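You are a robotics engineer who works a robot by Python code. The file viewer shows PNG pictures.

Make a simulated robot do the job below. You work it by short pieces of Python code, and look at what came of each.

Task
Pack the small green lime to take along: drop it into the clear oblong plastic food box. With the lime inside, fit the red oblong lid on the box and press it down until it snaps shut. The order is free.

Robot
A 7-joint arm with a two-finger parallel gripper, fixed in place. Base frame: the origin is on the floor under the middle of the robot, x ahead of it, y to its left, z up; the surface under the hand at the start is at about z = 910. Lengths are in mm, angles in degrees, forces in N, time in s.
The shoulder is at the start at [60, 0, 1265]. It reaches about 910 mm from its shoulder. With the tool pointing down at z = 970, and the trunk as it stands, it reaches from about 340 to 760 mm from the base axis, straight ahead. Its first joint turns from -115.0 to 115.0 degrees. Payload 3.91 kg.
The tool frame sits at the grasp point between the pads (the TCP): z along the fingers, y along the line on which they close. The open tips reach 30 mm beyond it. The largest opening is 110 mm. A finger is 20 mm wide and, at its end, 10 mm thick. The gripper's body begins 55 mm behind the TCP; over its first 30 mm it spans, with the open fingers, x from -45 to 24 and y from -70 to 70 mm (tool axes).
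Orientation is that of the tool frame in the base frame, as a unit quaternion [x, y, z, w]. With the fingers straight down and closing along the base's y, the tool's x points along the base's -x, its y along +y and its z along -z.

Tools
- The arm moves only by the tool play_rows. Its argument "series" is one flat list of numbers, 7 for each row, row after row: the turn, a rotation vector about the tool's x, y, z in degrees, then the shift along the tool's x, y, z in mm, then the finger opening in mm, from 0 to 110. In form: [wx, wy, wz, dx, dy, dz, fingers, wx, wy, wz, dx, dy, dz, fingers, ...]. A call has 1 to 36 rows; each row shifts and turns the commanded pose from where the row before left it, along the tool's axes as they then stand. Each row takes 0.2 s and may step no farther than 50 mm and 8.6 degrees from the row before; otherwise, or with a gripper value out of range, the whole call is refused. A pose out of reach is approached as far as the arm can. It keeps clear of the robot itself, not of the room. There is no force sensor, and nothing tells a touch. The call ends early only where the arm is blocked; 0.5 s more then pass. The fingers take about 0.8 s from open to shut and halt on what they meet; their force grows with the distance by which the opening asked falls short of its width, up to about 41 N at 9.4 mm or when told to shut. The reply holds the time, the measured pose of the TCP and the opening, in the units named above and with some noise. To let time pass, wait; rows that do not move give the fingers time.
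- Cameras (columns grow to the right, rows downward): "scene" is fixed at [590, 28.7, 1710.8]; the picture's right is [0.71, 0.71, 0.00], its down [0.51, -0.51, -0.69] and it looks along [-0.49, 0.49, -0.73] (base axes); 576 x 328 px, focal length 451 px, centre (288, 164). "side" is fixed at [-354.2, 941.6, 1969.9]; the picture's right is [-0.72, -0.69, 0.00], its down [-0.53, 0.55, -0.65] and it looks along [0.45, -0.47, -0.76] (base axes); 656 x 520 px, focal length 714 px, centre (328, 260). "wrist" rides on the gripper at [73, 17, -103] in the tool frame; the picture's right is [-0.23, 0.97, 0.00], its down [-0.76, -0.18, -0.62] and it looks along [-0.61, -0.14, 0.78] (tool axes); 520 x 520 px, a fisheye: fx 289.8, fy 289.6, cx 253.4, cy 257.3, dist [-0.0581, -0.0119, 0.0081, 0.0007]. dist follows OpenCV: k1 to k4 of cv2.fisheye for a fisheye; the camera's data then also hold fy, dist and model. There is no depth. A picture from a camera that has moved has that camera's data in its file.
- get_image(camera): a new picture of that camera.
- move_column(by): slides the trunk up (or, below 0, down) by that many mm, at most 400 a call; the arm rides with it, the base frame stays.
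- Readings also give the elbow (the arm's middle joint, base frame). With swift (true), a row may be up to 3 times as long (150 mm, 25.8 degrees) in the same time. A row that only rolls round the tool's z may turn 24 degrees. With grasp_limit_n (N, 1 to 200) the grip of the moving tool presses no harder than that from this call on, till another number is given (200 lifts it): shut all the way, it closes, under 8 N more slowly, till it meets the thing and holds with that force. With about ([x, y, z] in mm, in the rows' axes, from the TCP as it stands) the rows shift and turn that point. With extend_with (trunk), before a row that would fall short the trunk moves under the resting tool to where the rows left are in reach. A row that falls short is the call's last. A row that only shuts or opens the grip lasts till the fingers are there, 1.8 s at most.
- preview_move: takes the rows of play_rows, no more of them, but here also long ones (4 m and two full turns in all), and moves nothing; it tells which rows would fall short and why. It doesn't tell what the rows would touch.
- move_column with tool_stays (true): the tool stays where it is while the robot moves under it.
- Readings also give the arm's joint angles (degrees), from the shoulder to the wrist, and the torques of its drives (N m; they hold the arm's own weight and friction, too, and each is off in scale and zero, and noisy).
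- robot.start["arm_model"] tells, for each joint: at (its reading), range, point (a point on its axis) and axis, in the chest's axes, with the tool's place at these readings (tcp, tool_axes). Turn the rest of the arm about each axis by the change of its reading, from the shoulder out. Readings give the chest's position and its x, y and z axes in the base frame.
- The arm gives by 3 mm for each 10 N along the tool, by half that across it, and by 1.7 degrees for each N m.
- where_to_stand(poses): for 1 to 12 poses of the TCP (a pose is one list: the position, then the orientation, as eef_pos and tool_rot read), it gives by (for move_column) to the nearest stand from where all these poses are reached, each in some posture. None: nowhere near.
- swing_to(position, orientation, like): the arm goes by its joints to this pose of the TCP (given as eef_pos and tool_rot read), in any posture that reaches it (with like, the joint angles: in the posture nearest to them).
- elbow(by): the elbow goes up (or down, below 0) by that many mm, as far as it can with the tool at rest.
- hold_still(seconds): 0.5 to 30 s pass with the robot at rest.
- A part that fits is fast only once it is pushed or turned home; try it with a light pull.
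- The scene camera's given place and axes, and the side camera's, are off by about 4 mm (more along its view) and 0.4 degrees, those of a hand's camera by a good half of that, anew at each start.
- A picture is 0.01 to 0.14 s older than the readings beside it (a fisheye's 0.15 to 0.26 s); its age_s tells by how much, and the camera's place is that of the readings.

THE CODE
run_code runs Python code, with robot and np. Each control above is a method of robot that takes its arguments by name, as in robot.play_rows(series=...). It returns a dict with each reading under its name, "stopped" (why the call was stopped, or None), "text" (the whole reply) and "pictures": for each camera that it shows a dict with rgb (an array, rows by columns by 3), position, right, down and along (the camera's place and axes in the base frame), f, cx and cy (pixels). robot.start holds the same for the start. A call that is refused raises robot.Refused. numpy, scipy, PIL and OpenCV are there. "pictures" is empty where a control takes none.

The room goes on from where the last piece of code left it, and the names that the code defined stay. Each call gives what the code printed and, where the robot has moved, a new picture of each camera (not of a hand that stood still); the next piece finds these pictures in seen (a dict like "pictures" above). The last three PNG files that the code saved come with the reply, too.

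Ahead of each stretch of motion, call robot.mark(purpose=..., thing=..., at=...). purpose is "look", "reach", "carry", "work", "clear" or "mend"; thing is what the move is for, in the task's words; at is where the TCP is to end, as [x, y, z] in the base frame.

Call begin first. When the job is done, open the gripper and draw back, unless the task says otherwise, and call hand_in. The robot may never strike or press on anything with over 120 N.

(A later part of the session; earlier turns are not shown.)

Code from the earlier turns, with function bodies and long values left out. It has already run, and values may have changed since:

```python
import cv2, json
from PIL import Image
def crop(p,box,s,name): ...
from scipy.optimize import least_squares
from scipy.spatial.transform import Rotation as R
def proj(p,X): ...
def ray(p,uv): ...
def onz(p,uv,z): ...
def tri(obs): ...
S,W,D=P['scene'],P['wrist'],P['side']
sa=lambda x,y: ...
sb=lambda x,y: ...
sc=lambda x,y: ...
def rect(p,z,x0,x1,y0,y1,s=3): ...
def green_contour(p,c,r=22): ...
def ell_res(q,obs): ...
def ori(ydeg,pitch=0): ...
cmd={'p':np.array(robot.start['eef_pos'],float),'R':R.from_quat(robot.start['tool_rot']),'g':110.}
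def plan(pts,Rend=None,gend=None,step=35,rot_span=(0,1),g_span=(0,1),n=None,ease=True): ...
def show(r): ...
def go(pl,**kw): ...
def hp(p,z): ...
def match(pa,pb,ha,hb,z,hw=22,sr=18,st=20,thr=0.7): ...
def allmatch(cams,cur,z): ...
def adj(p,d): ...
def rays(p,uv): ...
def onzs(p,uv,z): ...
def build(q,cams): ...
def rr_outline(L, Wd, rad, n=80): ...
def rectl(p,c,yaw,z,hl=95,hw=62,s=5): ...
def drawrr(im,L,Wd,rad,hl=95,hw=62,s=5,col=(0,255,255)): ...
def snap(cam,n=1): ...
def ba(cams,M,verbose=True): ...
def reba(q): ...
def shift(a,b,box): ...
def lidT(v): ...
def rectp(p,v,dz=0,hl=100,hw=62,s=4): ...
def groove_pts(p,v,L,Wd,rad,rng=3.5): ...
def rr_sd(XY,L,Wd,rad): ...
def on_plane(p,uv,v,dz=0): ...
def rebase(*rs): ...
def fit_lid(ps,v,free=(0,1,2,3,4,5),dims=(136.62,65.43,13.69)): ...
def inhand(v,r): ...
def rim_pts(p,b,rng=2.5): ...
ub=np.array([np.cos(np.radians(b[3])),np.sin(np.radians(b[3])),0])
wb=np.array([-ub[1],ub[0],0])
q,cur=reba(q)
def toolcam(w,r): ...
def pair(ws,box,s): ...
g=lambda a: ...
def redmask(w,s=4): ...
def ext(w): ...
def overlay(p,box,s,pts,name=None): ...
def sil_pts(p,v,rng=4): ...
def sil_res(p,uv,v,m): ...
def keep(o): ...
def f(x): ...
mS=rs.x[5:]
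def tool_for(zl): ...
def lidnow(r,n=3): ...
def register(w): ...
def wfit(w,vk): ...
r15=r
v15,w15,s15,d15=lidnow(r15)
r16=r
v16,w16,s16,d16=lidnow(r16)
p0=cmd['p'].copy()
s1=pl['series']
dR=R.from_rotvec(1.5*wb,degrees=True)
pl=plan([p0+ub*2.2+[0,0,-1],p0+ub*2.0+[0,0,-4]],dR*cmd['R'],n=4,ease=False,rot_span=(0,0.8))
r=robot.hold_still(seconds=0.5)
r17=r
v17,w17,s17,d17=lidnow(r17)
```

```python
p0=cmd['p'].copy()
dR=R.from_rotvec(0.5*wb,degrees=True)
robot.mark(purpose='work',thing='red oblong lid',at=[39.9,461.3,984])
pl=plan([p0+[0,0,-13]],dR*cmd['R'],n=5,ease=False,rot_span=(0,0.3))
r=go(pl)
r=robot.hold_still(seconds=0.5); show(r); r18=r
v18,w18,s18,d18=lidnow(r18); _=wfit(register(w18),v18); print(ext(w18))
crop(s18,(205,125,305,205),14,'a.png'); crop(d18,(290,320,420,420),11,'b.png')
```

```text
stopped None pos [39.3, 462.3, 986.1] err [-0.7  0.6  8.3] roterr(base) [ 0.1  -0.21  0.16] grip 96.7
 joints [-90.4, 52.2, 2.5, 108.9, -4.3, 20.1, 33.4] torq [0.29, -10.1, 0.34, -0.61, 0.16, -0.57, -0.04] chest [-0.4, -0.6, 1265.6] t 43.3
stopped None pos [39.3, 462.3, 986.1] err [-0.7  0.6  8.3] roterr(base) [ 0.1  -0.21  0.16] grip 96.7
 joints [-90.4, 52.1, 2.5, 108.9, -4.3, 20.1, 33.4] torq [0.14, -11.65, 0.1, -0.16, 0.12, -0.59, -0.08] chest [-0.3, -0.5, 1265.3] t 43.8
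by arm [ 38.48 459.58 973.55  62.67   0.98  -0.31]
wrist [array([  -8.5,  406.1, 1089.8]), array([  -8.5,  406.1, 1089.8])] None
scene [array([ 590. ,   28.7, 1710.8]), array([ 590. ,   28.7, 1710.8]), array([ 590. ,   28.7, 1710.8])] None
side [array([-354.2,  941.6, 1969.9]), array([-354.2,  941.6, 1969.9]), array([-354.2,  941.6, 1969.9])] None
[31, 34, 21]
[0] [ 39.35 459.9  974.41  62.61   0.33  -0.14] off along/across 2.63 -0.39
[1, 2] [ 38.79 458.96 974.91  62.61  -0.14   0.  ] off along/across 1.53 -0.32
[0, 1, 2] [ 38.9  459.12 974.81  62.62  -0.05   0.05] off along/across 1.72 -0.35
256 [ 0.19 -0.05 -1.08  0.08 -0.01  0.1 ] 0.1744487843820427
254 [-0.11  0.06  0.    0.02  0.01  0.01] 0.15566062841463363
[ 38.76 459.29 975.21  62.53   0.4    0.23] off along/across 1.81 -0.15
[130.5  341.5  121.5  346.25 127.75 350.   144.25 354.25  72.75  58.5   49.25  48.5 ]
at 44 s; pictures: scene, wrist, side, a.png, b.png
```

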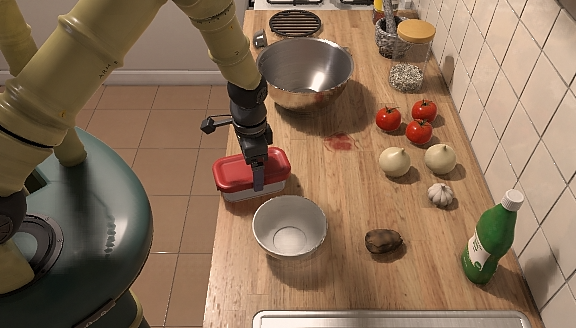

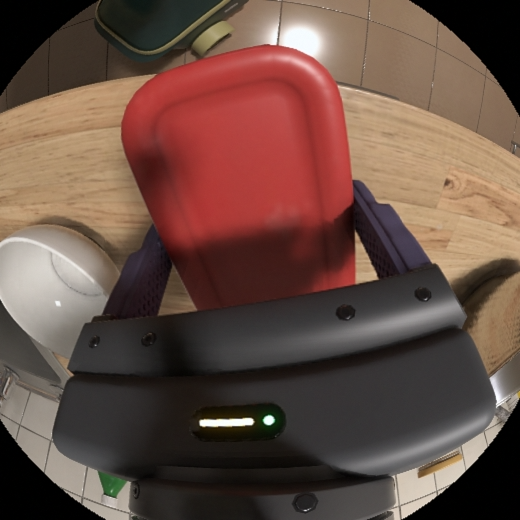

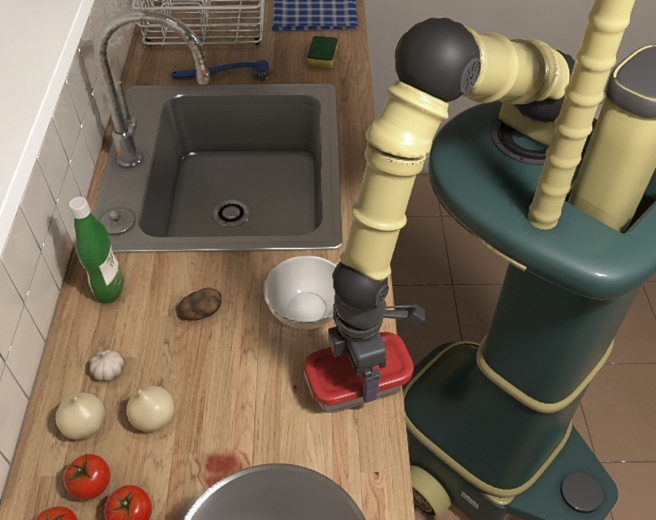

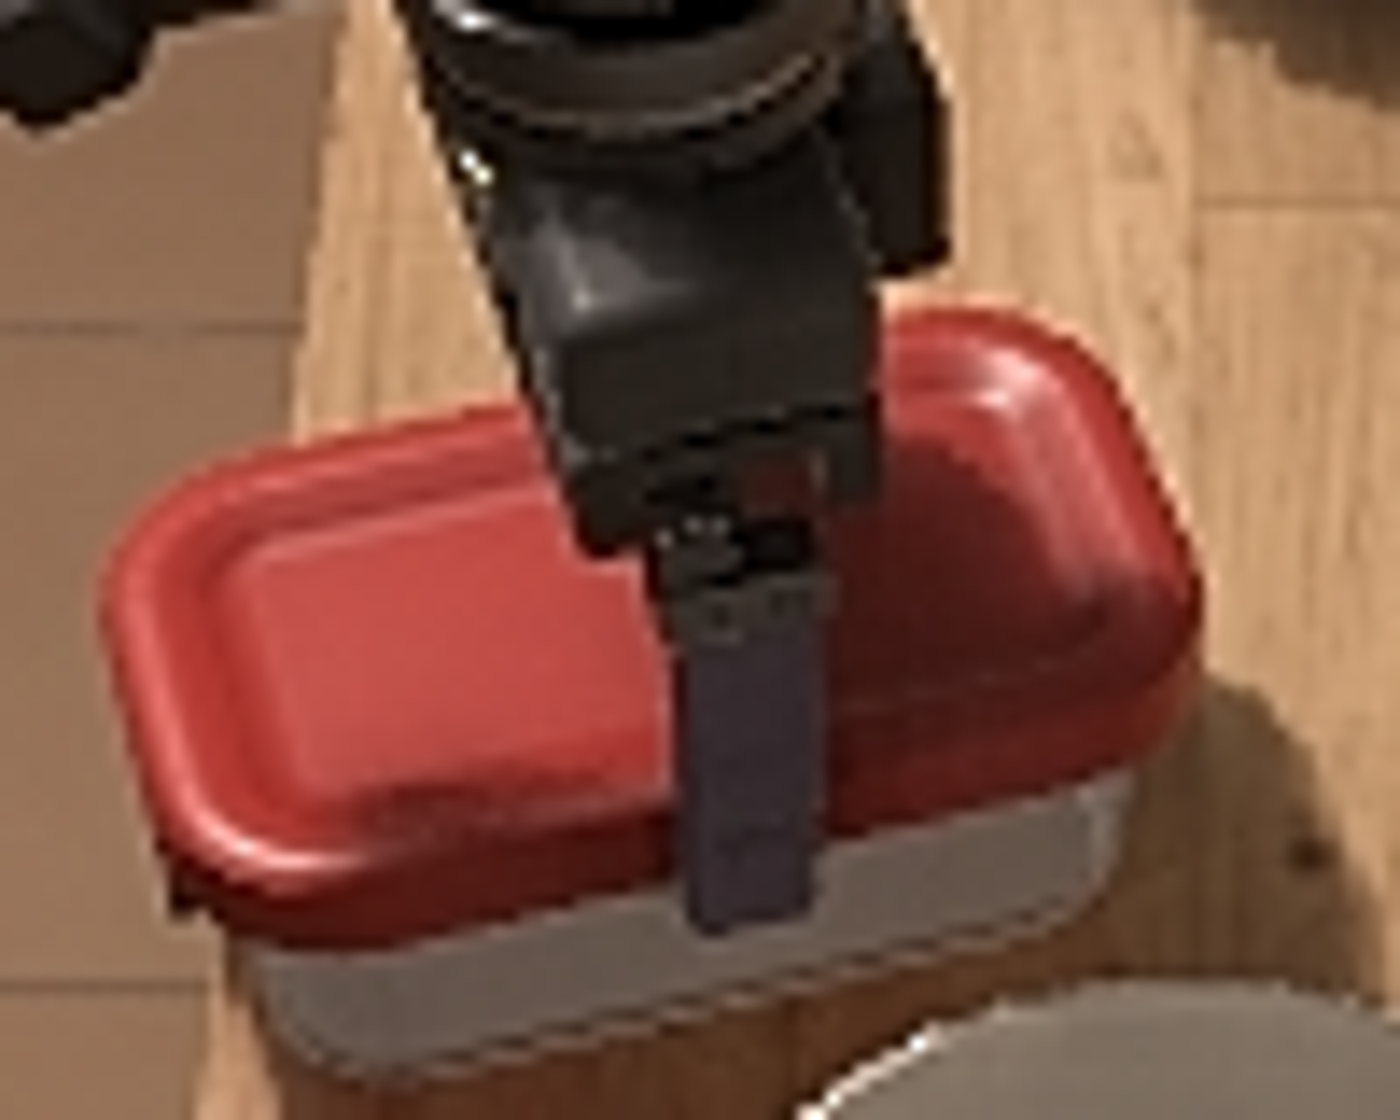

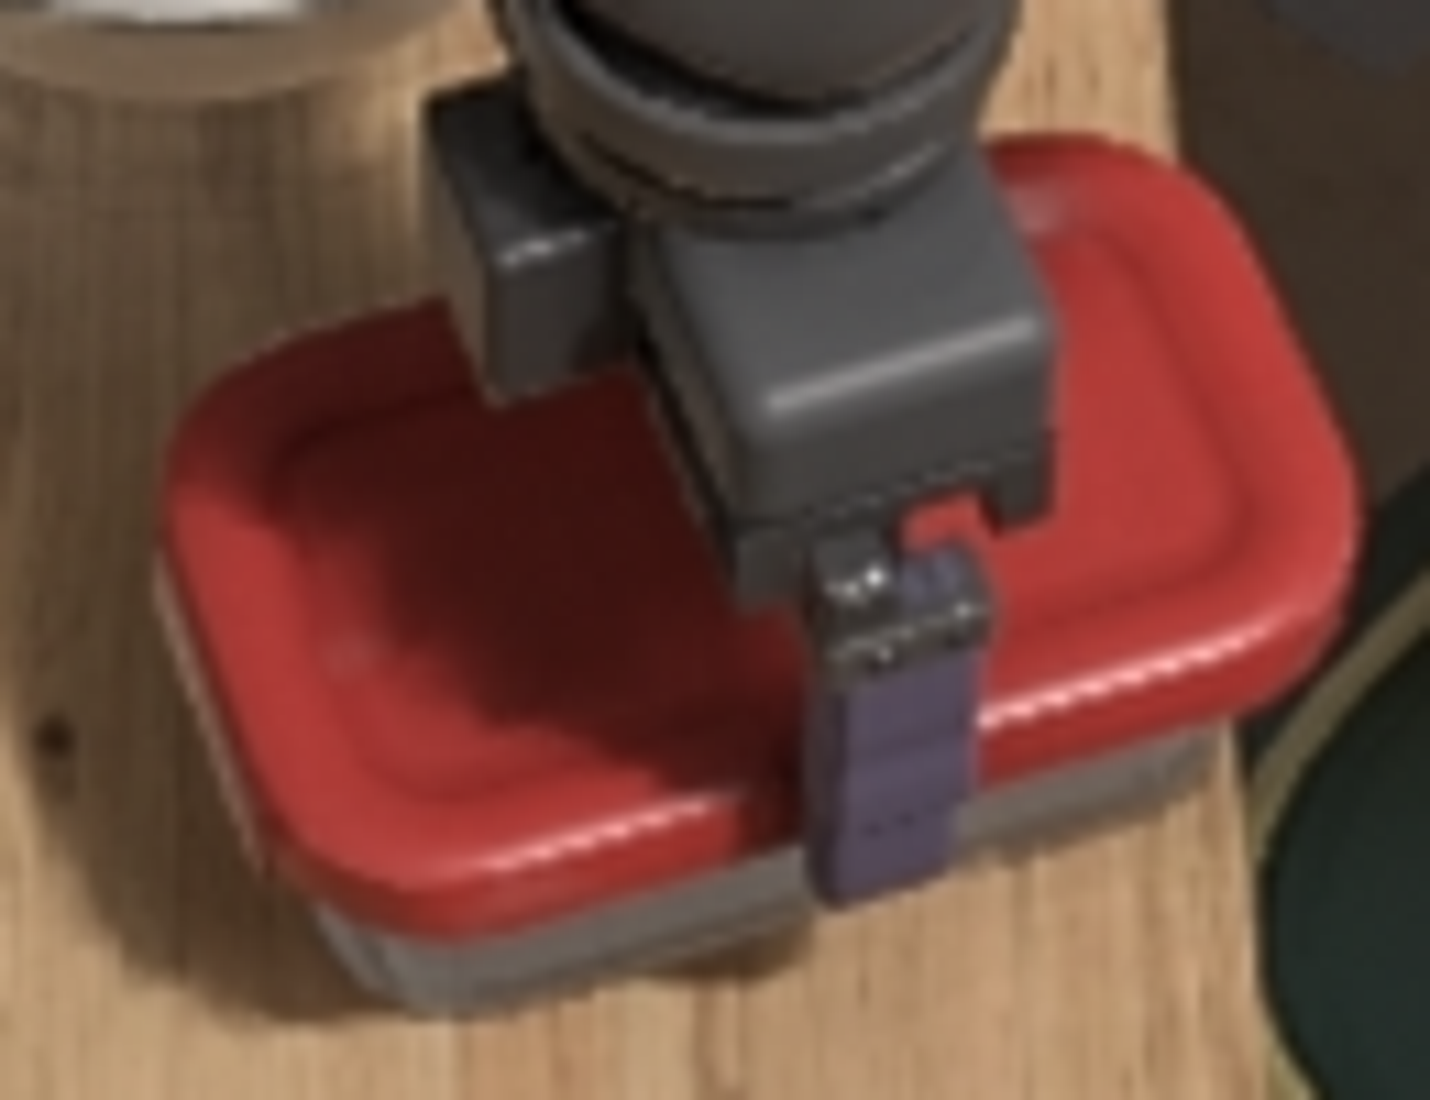

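```python
p0=cmd['p'].copy()
pl=plan([p0+[0,0,-8]],n=3,ease=False)
r=go(pl)
r=robot.hold_still(seconds=0.5); show(r); r19=r
v19,w19,s19,d19=lidnow(r19); _=wfit(register(w19),v19); print(ext(w19))
crop(s19,(205,125,305,205),14,'a.png')
```

```text
stopped None pos [39.3, 462.3, 986.0] err [-0.7  0.6 16.2] roterr(base) [ 0.25 -0.25  0.  ] grip 96.7
 joints [-90.6, 52.3, 2.4, 108.7, -4.3, 20.0, 33.5] torq [-0.36, -3.26, 0.07, 1.39, 0.11, -1.21, -0.02] chest [0.2, -4.1, 1264.8] t 44.6
stopped None pos [39.3, 462.3, 985.9] err [-0.7  0.6 16.1] roterr(base) [ 0.41 -0.29  0.  ] grip 96.7
 joints [-90.6, 52.2, 2.4, 108.8, -4.3, 19.9, 33.5] torq [-0.14, -4.39, 0.03, 1.4, 0.16, -1.02, -0.07] chest [0.2, -4.0, 1264.6] t 45.1
by arm [ 38.49 459.65 973.33  62.52   0.67  -0.24]
wrist [array([  -8.3,  405.3, 1089.1]), array([  -8.3,  405.3, 1089.1])] None
scene [array([ 590. ,   28.7, 1710.8]), array([ 590. ,   28.7, 1710.8]), array([ 590. ,   28.7, 1710.8])] None
side [array([-354.2,  941.6, 1969.9]), array([-354.2,  941.6, 1969.9]), array([-354.2,  941.6, 1969.9])] None
[32, 36, 21]
[0] [ 39.66 459.64 974.08  62.54   0.39  -0.1 ] off along/across 2.53 -0.78
[1, 2] [ 38.76 458.99 974.87  62.59  -0.13   0.02] off along/across 1.54 -0.28
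[0, 1, 2] [ 39.03 459.2  974.87  62.69   0.01   0.01] off along/across 1.85 -0.43
256 [ 0.68  0.02 -1.3   0.   -0.03  0.05] 0.18247627054086563
254 [-0.05  0.01  0.01  0.01  0.01  0.  ] 0.12393810363057457
[ 38.72 459.31 975.16  62.51   0.36   0.18] off along/across 1.81 -0.1
[130.   341.75 121.   346.5  127.25 350.25 144.   354.25  72.75  58.75  49.    48.5 ]
at 45 s; pictures: scene, wrist, side, a.png
```

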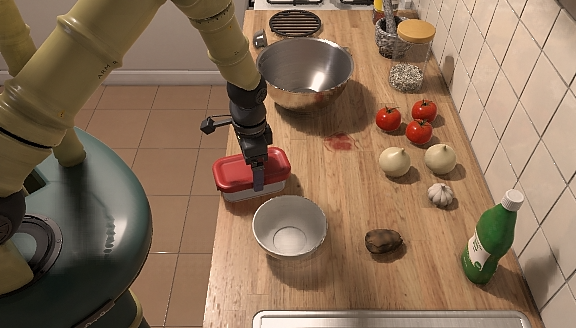

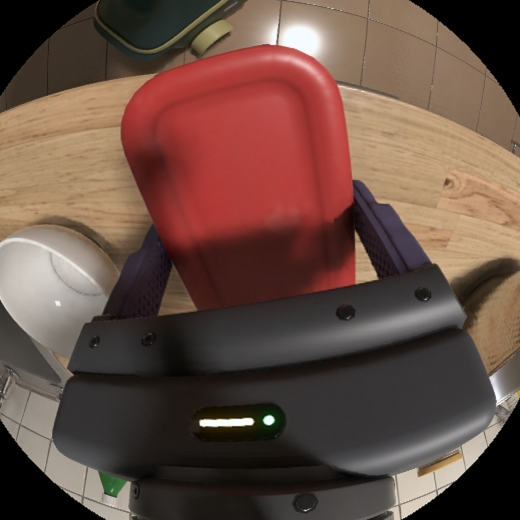

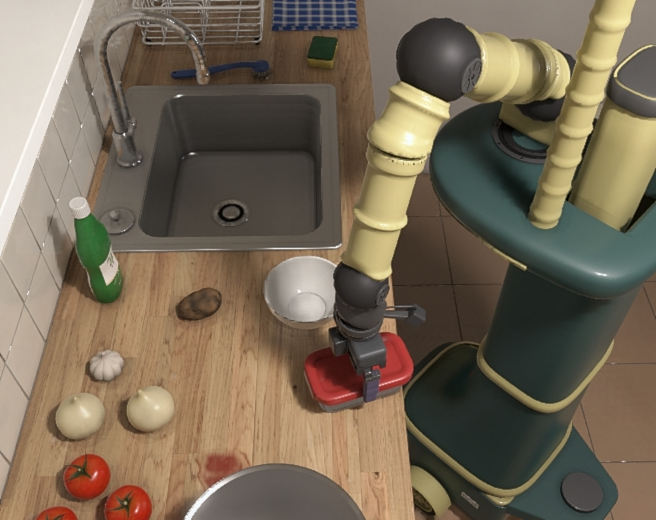

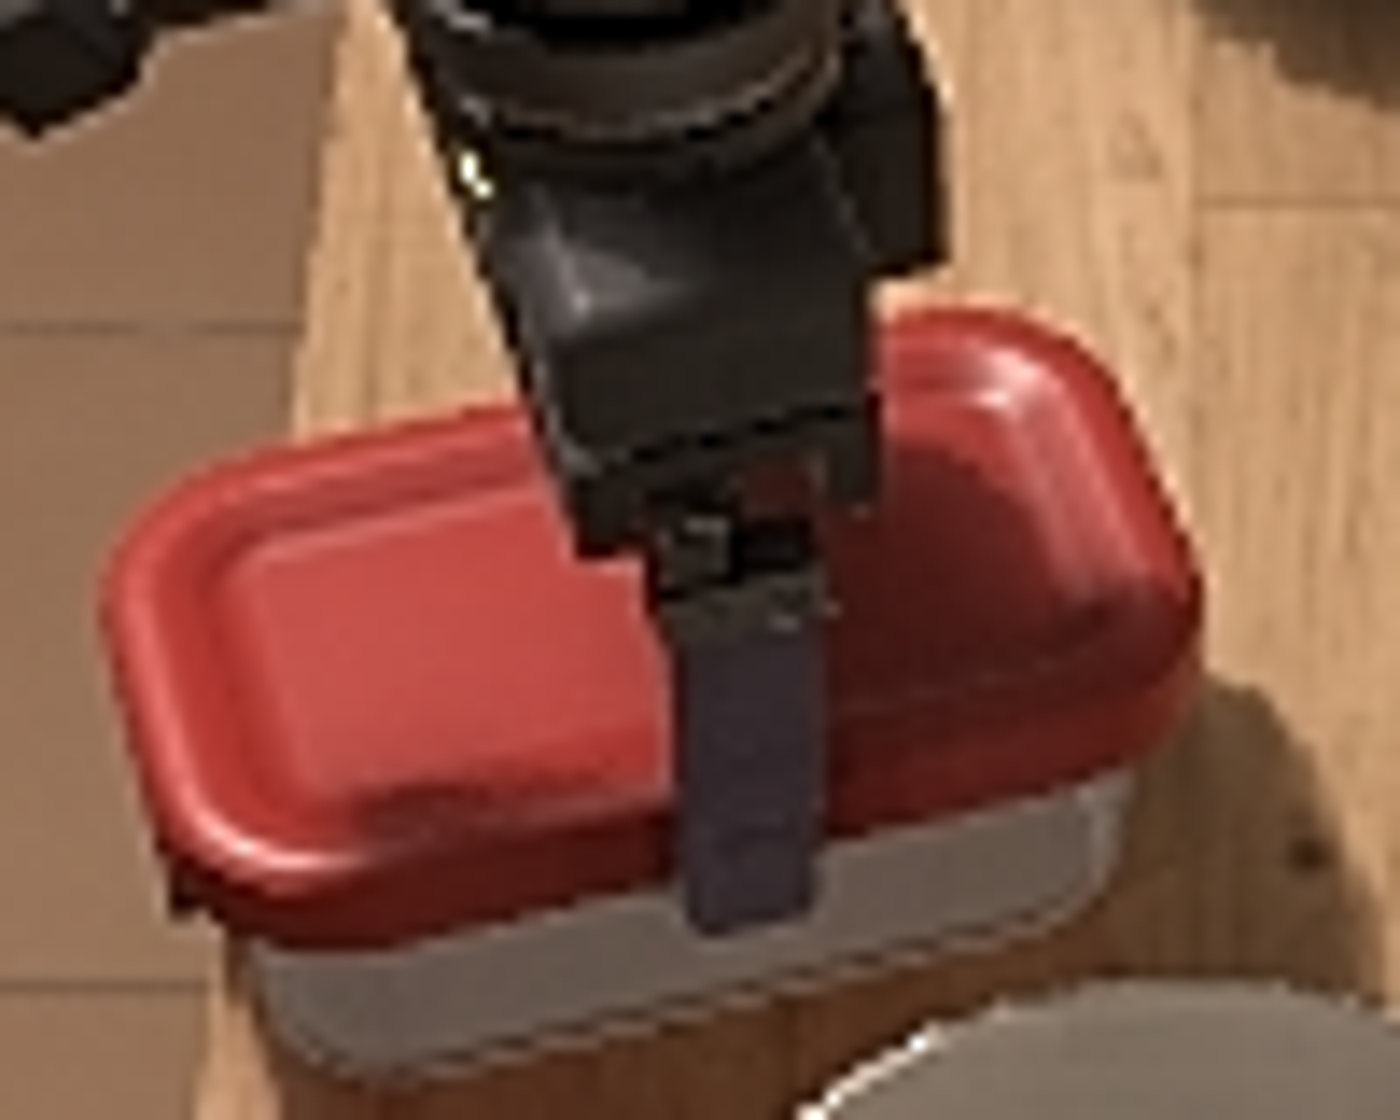

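```python
p0=cmd['p'].copy()
robot.mark(purpose='work',thing='red oblong lid',at=[39.5,462,993])
pl=plan([p0+[0,0,23]],n=5,ease=True)
r=go(pl)
r=robot.hold_still(seconds=0.5); show(r); r20=r
v20,w20,s20,d20=lidnow(r20); print(ext(w20))
Image.fromarray(np.vstack([pair([s19,s20],(205,135,305,210),8),pair([d18,d20],(295,325,420,420),6)[:, :1600] if False else np.pad(pair([d18,d20],(295,325,420,420),6),((0,0),(0,100),(0,0)))])).save('a.png')
```

```text
stopped None pos [40.8, 461.0, 994.2] err [ 0.8 -0.7  1.4] roterr(base) [ 0.04 -0.11  0.  ] grip 96.7
 joints [-90.4, 50.8, 2.6, 109.8, -4.2, 20.4, 33.4] torq [0.13, -20.52, 0.4, -3.24, 0.14, -0.1, -0.06] chest [1.0, -0.2, 1264.1] t 46.5
stopped None pos [40.8, 461.1, 994.0] err [ 0.8 -0.6  1.2] roterr(base) [ 0.04 -0.11  0.  ] grip 96.7
 joints [-90.4, 50.9, 2.6, 109.8, -4.2, 20.4, 33.4] torq [-0.1, -21.09, 0.22, -3.13, 0.16, -0.19, -0.11] chest [1.0, -0.1, 1264.2] t 47.0
by arm [ 39.96 458.37 981.45  62.52   1.08  -0.25]
wrist [array([  -7.6,  404.2, 1097.7]), array([  -7.6,  404.2, 1097.7])] None
scene [array([ 590. ,   28.7, 1710.8]), array([ 590. ,   28.7, 1710.8]), array([ 590. ,   28.7, 1710.8])] None
side [array([-354.2,  941.6, 1969.9]), array([-354.2,  941.6, 1969.9]), array([-354.2,  941.6, 1969.9])] None
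[29, 36, 18]
[0] [ 40.25 458.01 982.45  62.52   0.63  -0.07] off along/across 1.35 -2.06
[1, 2] [ 39.14 458.   982.22  62.68  -0.05  -0.03] off along/across 0.83 -1.07
[0, 1, 2] [ 39.73 457.92 982.75  62.88   0.28  -0.36] off along/across 1.04 -1.63
[130.   341.75 121.   346.5  127.25 350.25 144.   354.5   72.5   58.5   49.    48.5 ]
at 47 s; pictures: scene, wrist, side, a.png
```

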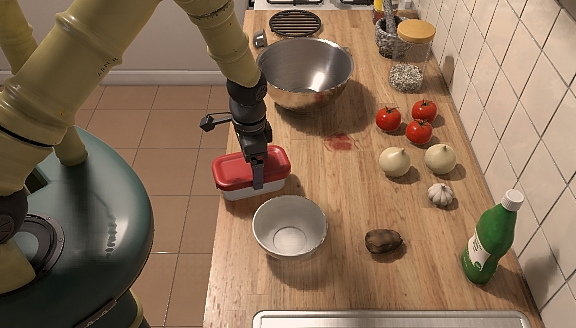

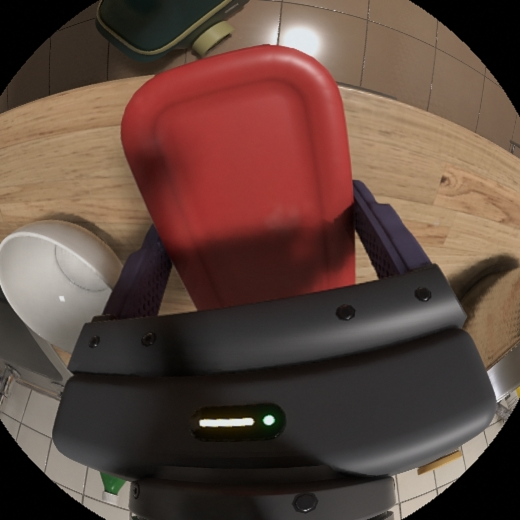

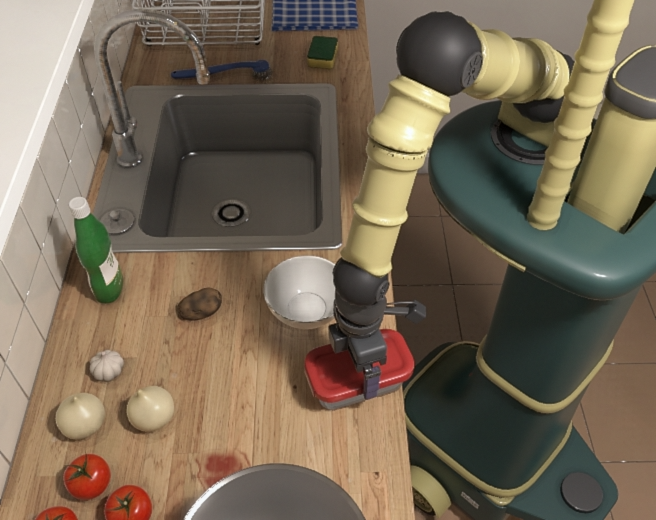

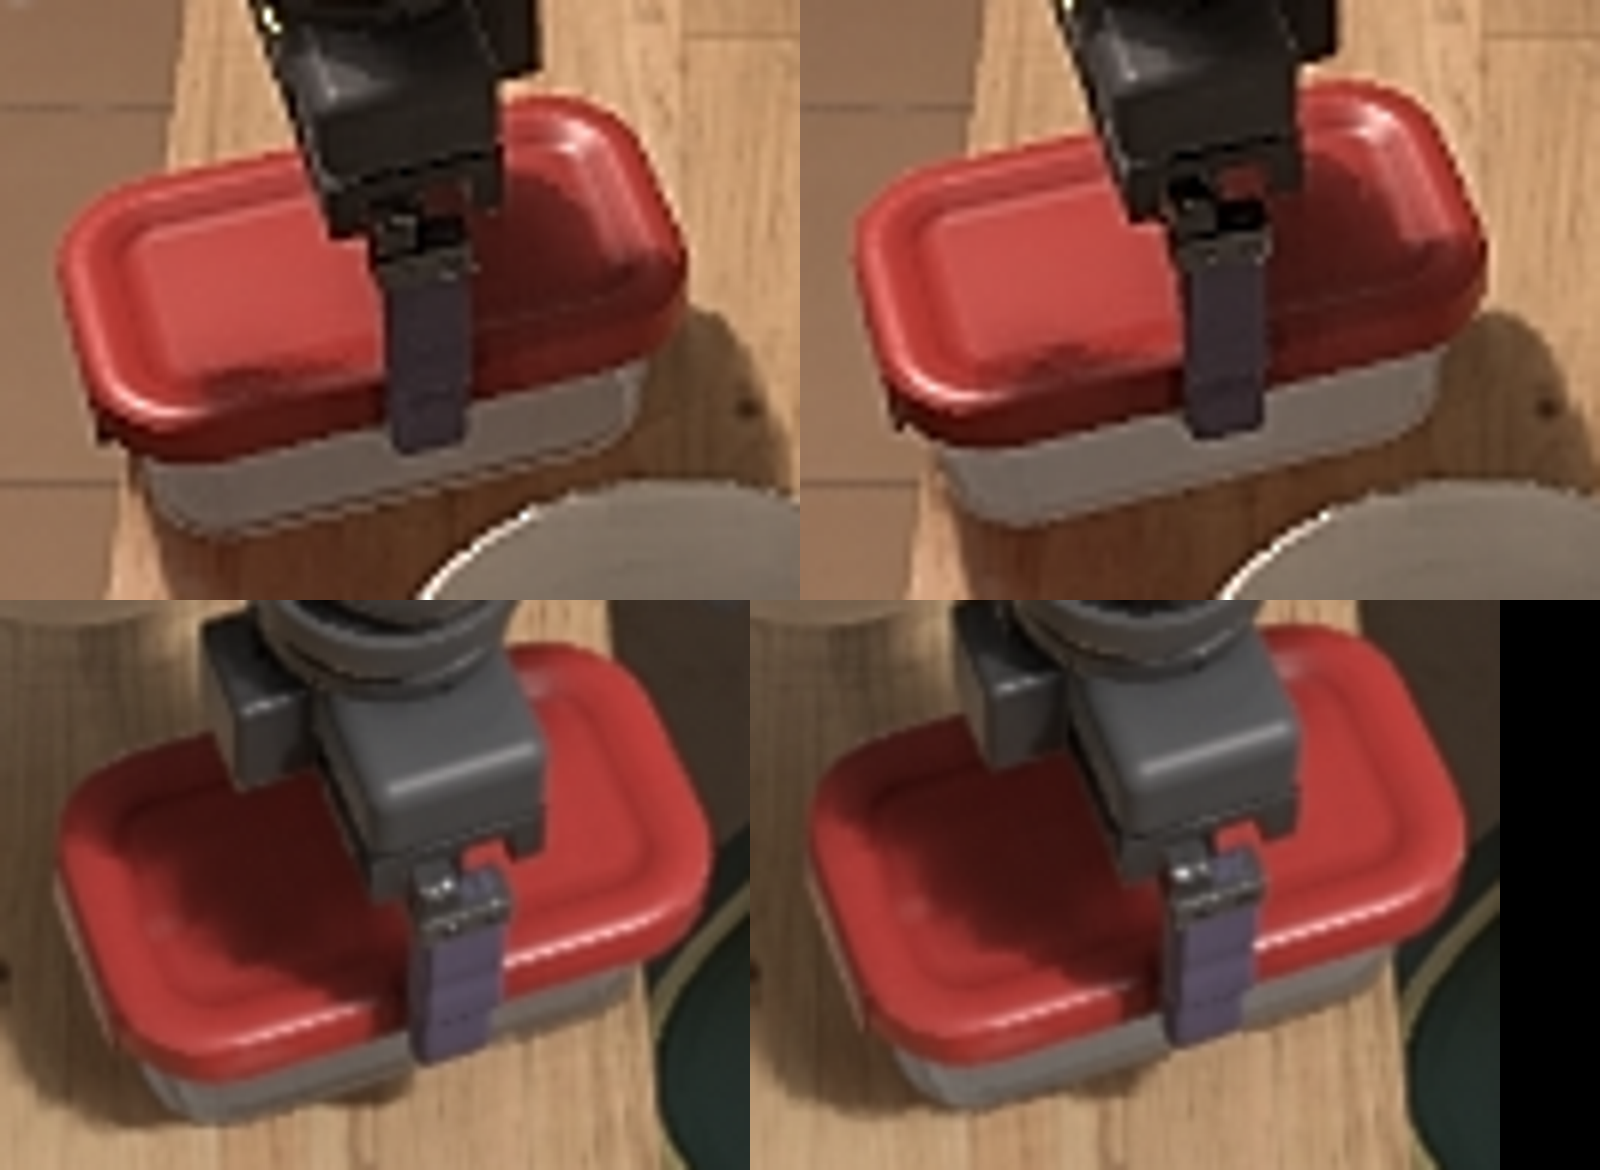

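```python
p0=cmd['p'].copy()
robot.mark(purpose='work',thing='red oblong lid',at=[39.5,462,986])
pl=plan([p0+[0,0,-8],p0+[0,0,-28]],n=7,ease=False)
r=go(pl); r21=r
v21,w21,s21,d21=lidnow(r21); print(ext(w21))
```

```text
stopped None pos [39.5, 461.5, 982.5] err [-0.5 -0.2 17.7] roterr(base) [ 0.57 -0.33 -0.1 ] grip 96.7
 joints [-90.7, 52.6, 2.2, 109.0, -4.2, 19.1, 33.5] torq [0.16, -4.1, -0.49, 1.29, -0.06, -1.09, -0.05] chest [-0.9, -1.8, 1264.4] t 48.6
by arm [ 38.7  458.89 969.93  62.42   0.51  -0.2 ]
wrist [array([  -8.4,  404.5, 1086.4]), array([  -8.4,  404.5, 1086.4])] None
scene [array([ 590. ,   28.7, 1710.8]), array([ 590. ,   28.7, 1710.8]), array([ 590. ,   28.7, 1710.8])] None
side [array([-354.2,  941.6, 1969.9]), array([-354.2,  941.6, 1969.9]), array([-354.2,  941.6, 1969.9])] None
[31, 35, 25]
[0] [ 39.77 459.23 972.58  62.56   0.31  -0.09] off along/across 2.22 -1.07
[1, 2] [ 39.35 459.1  975.32  62.72  -0.11  -0.04] off along/across 1.91 -0.76
[0, 1, 2] [ 39.04 459.16 974.89  62.48  -0.29   0.05] off along/across 1.82 -0.46
[129.25 342.5  120.   347.   126.   350.75 143.   355.25  72.5   58.75  48.75  48.  ]
at 49 s; pictures: scene, wrist, side
```

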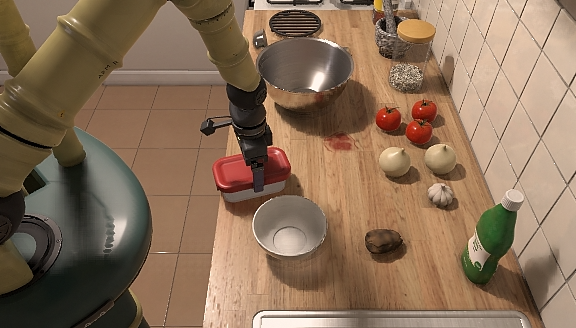

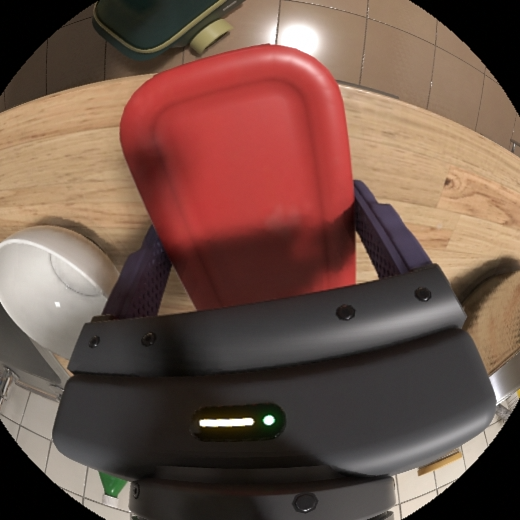

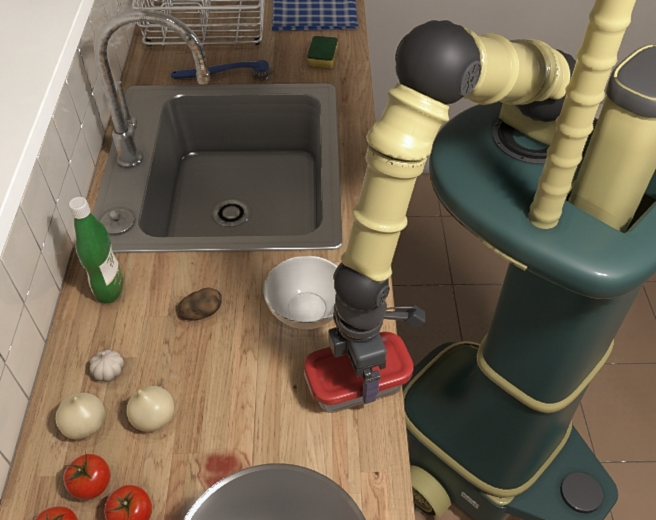

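```python
def vshift(a,b_,box):
    x0,y0,x1,y1=box; best=[]
    A=a['rgb'].astype('f4'); B=b_['rgb'].astype('f4')
    for dy in np.arange(-4,1,0.1):
        for dx in np.arange(-1.5,1.6,0.25):
            Bs=cv2.warpAffine(B,np.float32([[1,0,-dx],[0,1,-dy]]),B.shape[1::-1],flags=cv2.INTER_LINEAR)
            best.append((np.mean((A[y0:y1,x0:x1]-Bs[y0:y1,x0:x1])**2),dx,dy))
    return np.round(min(best),2)
print('scene lid',vshift(s19,s20,(226,188,246,195)),'box',vshift(s19,s20,(226,197,250,205)))
print('side lid',vshift(d19,d20,(322,399,345,407)),'box',vshift(d19,d20,(322,407,345,415)))
p0=cmd['p'].copy()
robot.mark(purpose='clear',thing='red oblong lid',at=[48,478,1100])
pl=plan([p0+[0,0,17]],n=3,ease=False); s1=pl['series']; cmd.update(p=pl['p'],R=pl['R'])
s2=[0,0,0,0,0,0,110]; cmd['g']=110
p1=cmd['p'].copy()
r=robot.play_rows(series=s1+s2+s2); show(r)
if r['grip_width']>107:
    pl=plan([p1+[0,0,45],np.array([48,478,1100.])],step=25)
    r=go(pl)
    vf,wf,sf,df=None,None,adj(snap('scene',3),q[:6]),adj(snap('side',3),q[6:12])
    crop(sf,(205,135,305,215),12,'a.png'); crop(df,(290,320,420,420),9,'b.png')
```

```text
scene lid [65.28  0.   -2.2 ] box [124.53   0.25  -0.3 ]
side lid [29.02  0.25 -2.9 ] box [75.62  0.25 -2.3 ]
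stopped None pos [39.6, 462.2, 981.3] err [-0.4  0.5 -0.5] roterr(base) [ 0.23  0.01 -0.  ] grip 110.0
 joints [-90.2, 52.5, 2.6, 109.1, -4.2, 19.3, 33.3] torq [0.55, -19.9, 0.67, -3.19, 0.16, -0.08, -0.06] chest [0.6, 1.4, 1263.5] t 49.9
stopped None pos [47.7, 475.8, 1103.0] err [-0.3 -2.2  3. ] roterr(base) [ 0.23  0.01 -0.  ] grip 110.0
 joints [-88.0, 38.8, 4.3, 107.0, -3.4, 35.3, 31.7] torq [-0.12, -19.24, 0.84, -4.13, 0.11, -0.2, -0.04] chest [0.6, 1.4, 1263.6] t 51.4
scene [array([ 590. ,   28.7, 1710.8]), array([ 590. ,   28.7, 1710.8]), array([ 590. ,   28.7, 1710.8])] None
side [array([-354.2,  941.6, 1969.9]), array([-354.2,  941.6, 1969.9]), array([-354.2,  941.6, 1969.9])] None
at 51 s; pictures: scene, wrist, side, a.png, b.png
```

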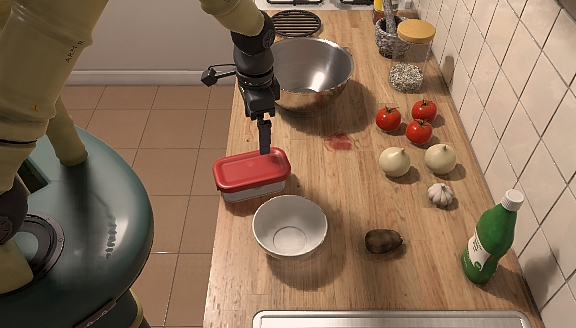

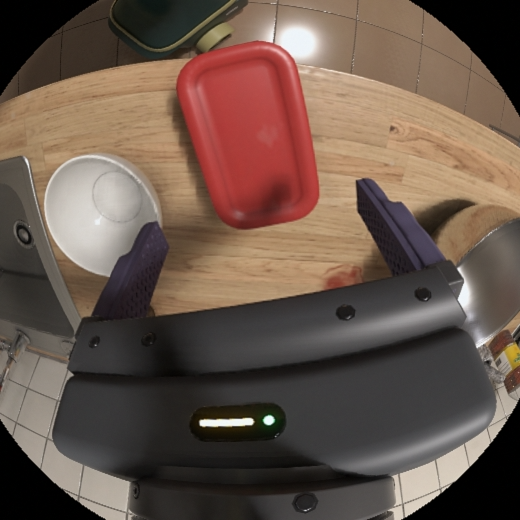

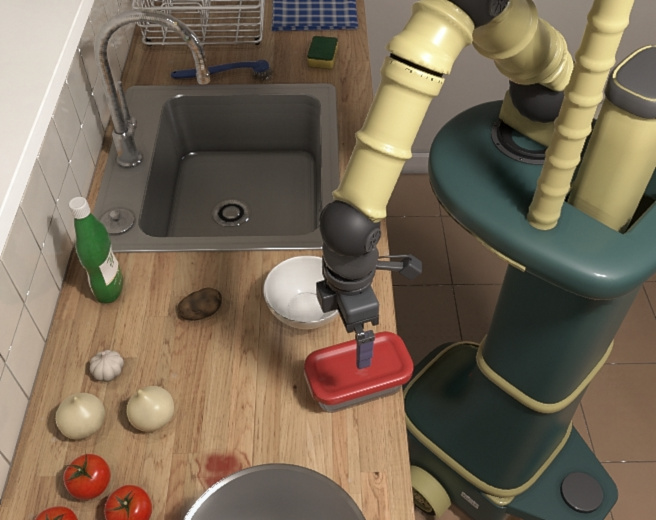

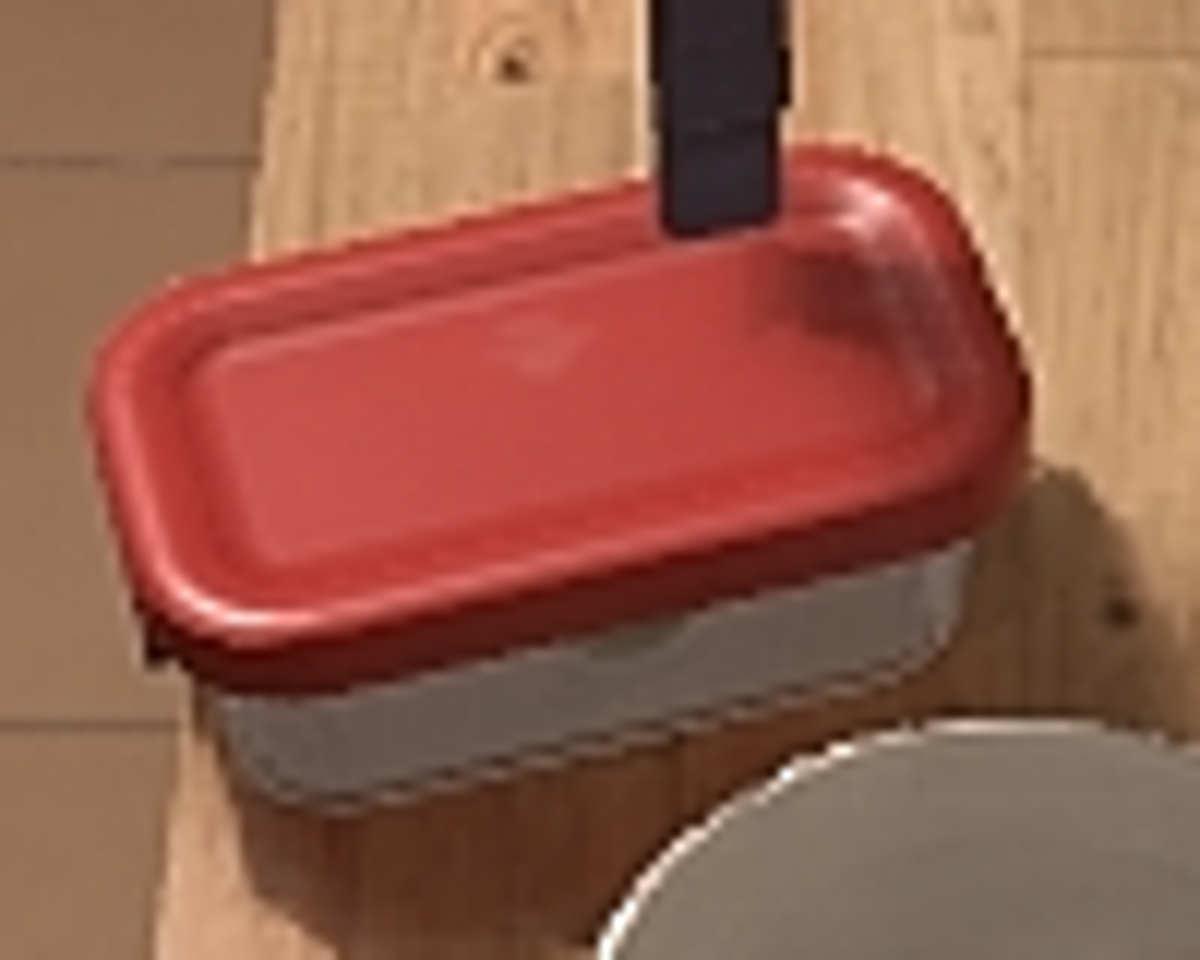

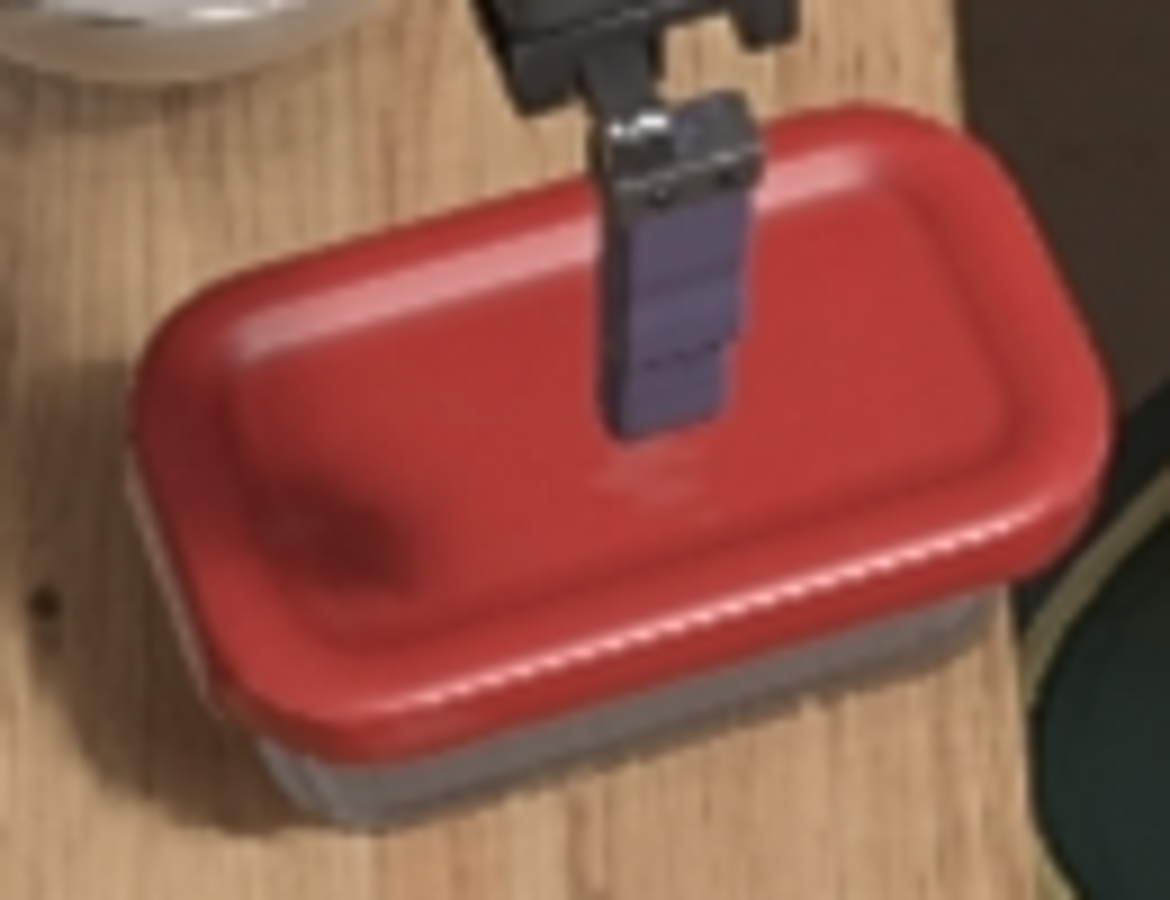

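```python
top=pair([s16,s20,sf],(212,178,292,208),7); bot=pair([d16,d20,df],(312,385,392,415),7)
Image.fromarray(np.vstack([top,bot])).save('a.png')
for nm,p in (('loose',s16),('pull',s20),('pressed',s19),('final',sf)):
    print(nm,[int(p['rgb'][y,236:240,2].mean()) for y in range(190,206)])
for nm,p in (('loose',d16),('pull',d20),('pressed',d19),('final',df)):
    print(nm,[int(p['rgb'][y,330:334,2].mean()) for y in range(400,416)])
ob=[(p,keep(sil_pts(p,v19))) for p in (sf,df)]
rs=least_squares(lambda v:np.concatenate([sil_res(*o,v,mS) for o in ob]),v19,loss='cauchy',f_scale=0.4); print('final lid',rs.x)
Image.fromarray(np.hstack([cv2.absdiff(S['rgb'],sf['rgb']),cv2.resize(cv2.absdiff(D['rgb'],df['rgb']),(414,328))])).resize((1485,492)).save('b.png')
```

```text
loose [80, 76, 75, 75, 75, 75, 75, 75, 77, 68, 53, 55, 29, 32, 31, 32]
pull [98, 90, 89, 88, 88, 88, 88, 86, 76, 69, 29, 32, 32, 31, 32, 32]
pressed [17, 42, 81, 75, 75, 74, 75, 75, 76, 72, 47, 60, 30, 31, 30, 31]
final [19, 30, 81, 76, 75, 75, 75, 75, 76, 75, 48, 67, 30, 31, 31, 31]
loose [47, 56, 83, 91, 93, 94, 94, 94, 96, 91, 90, 98, 98, 107, 112, 112]
pull [48, 49, 66, 90, 94, 97, 97, 92, 90, 77, 85, 104, 111, 109, 108, 112]
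pressed [54, 45, 47, 49, 51, 65, 80, 85, 87, 84, 81, 82, 78, 111, 113, 110]
final [49, 46, 49, 48, 55, 76, 83, 86, 88, 82, 80, 82, 81, 115, 112, 110]
final lid [ 39.44 458.86 975.12  62.69  -0.14  -0.05]
at 51 s; pictures: a.png, b.png
```

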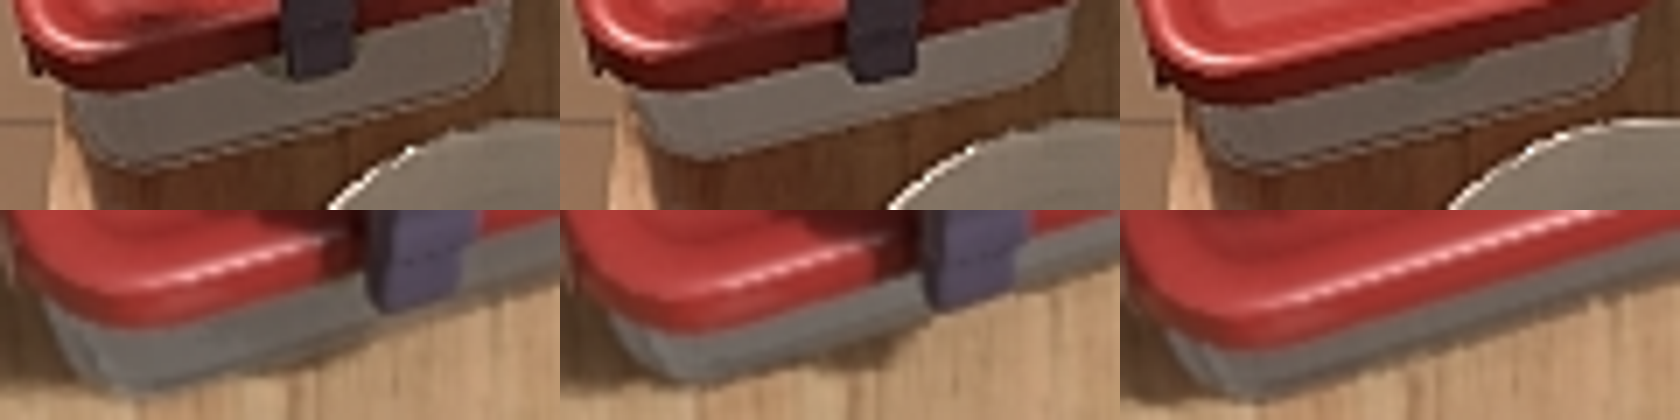

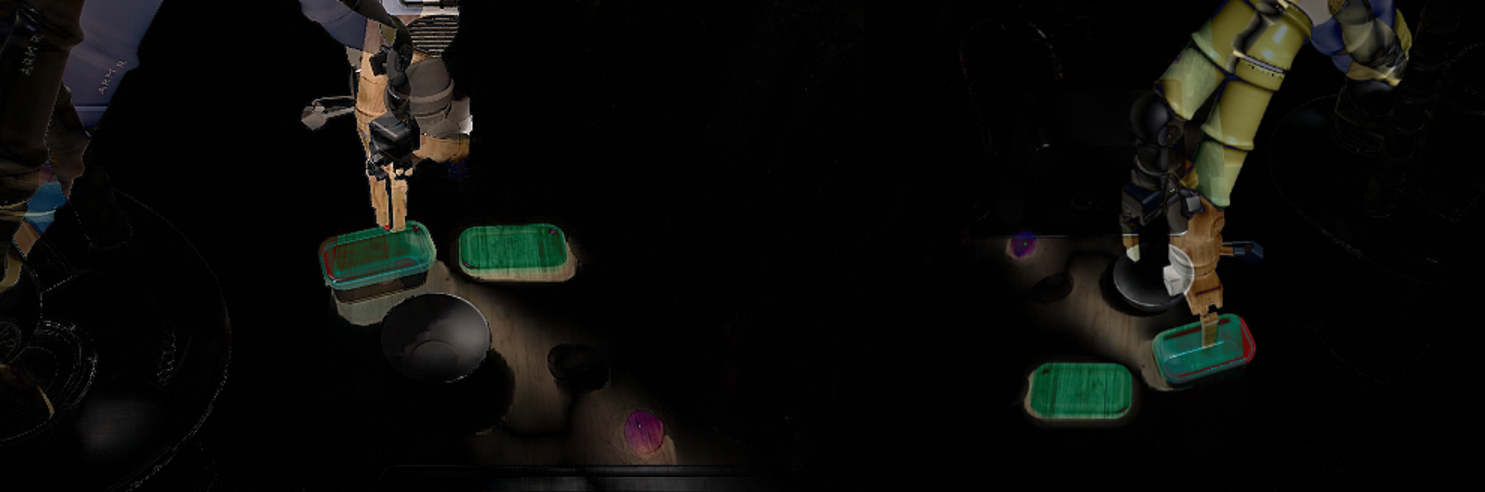

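Request:
hand_in()

```text
Handed in.
```

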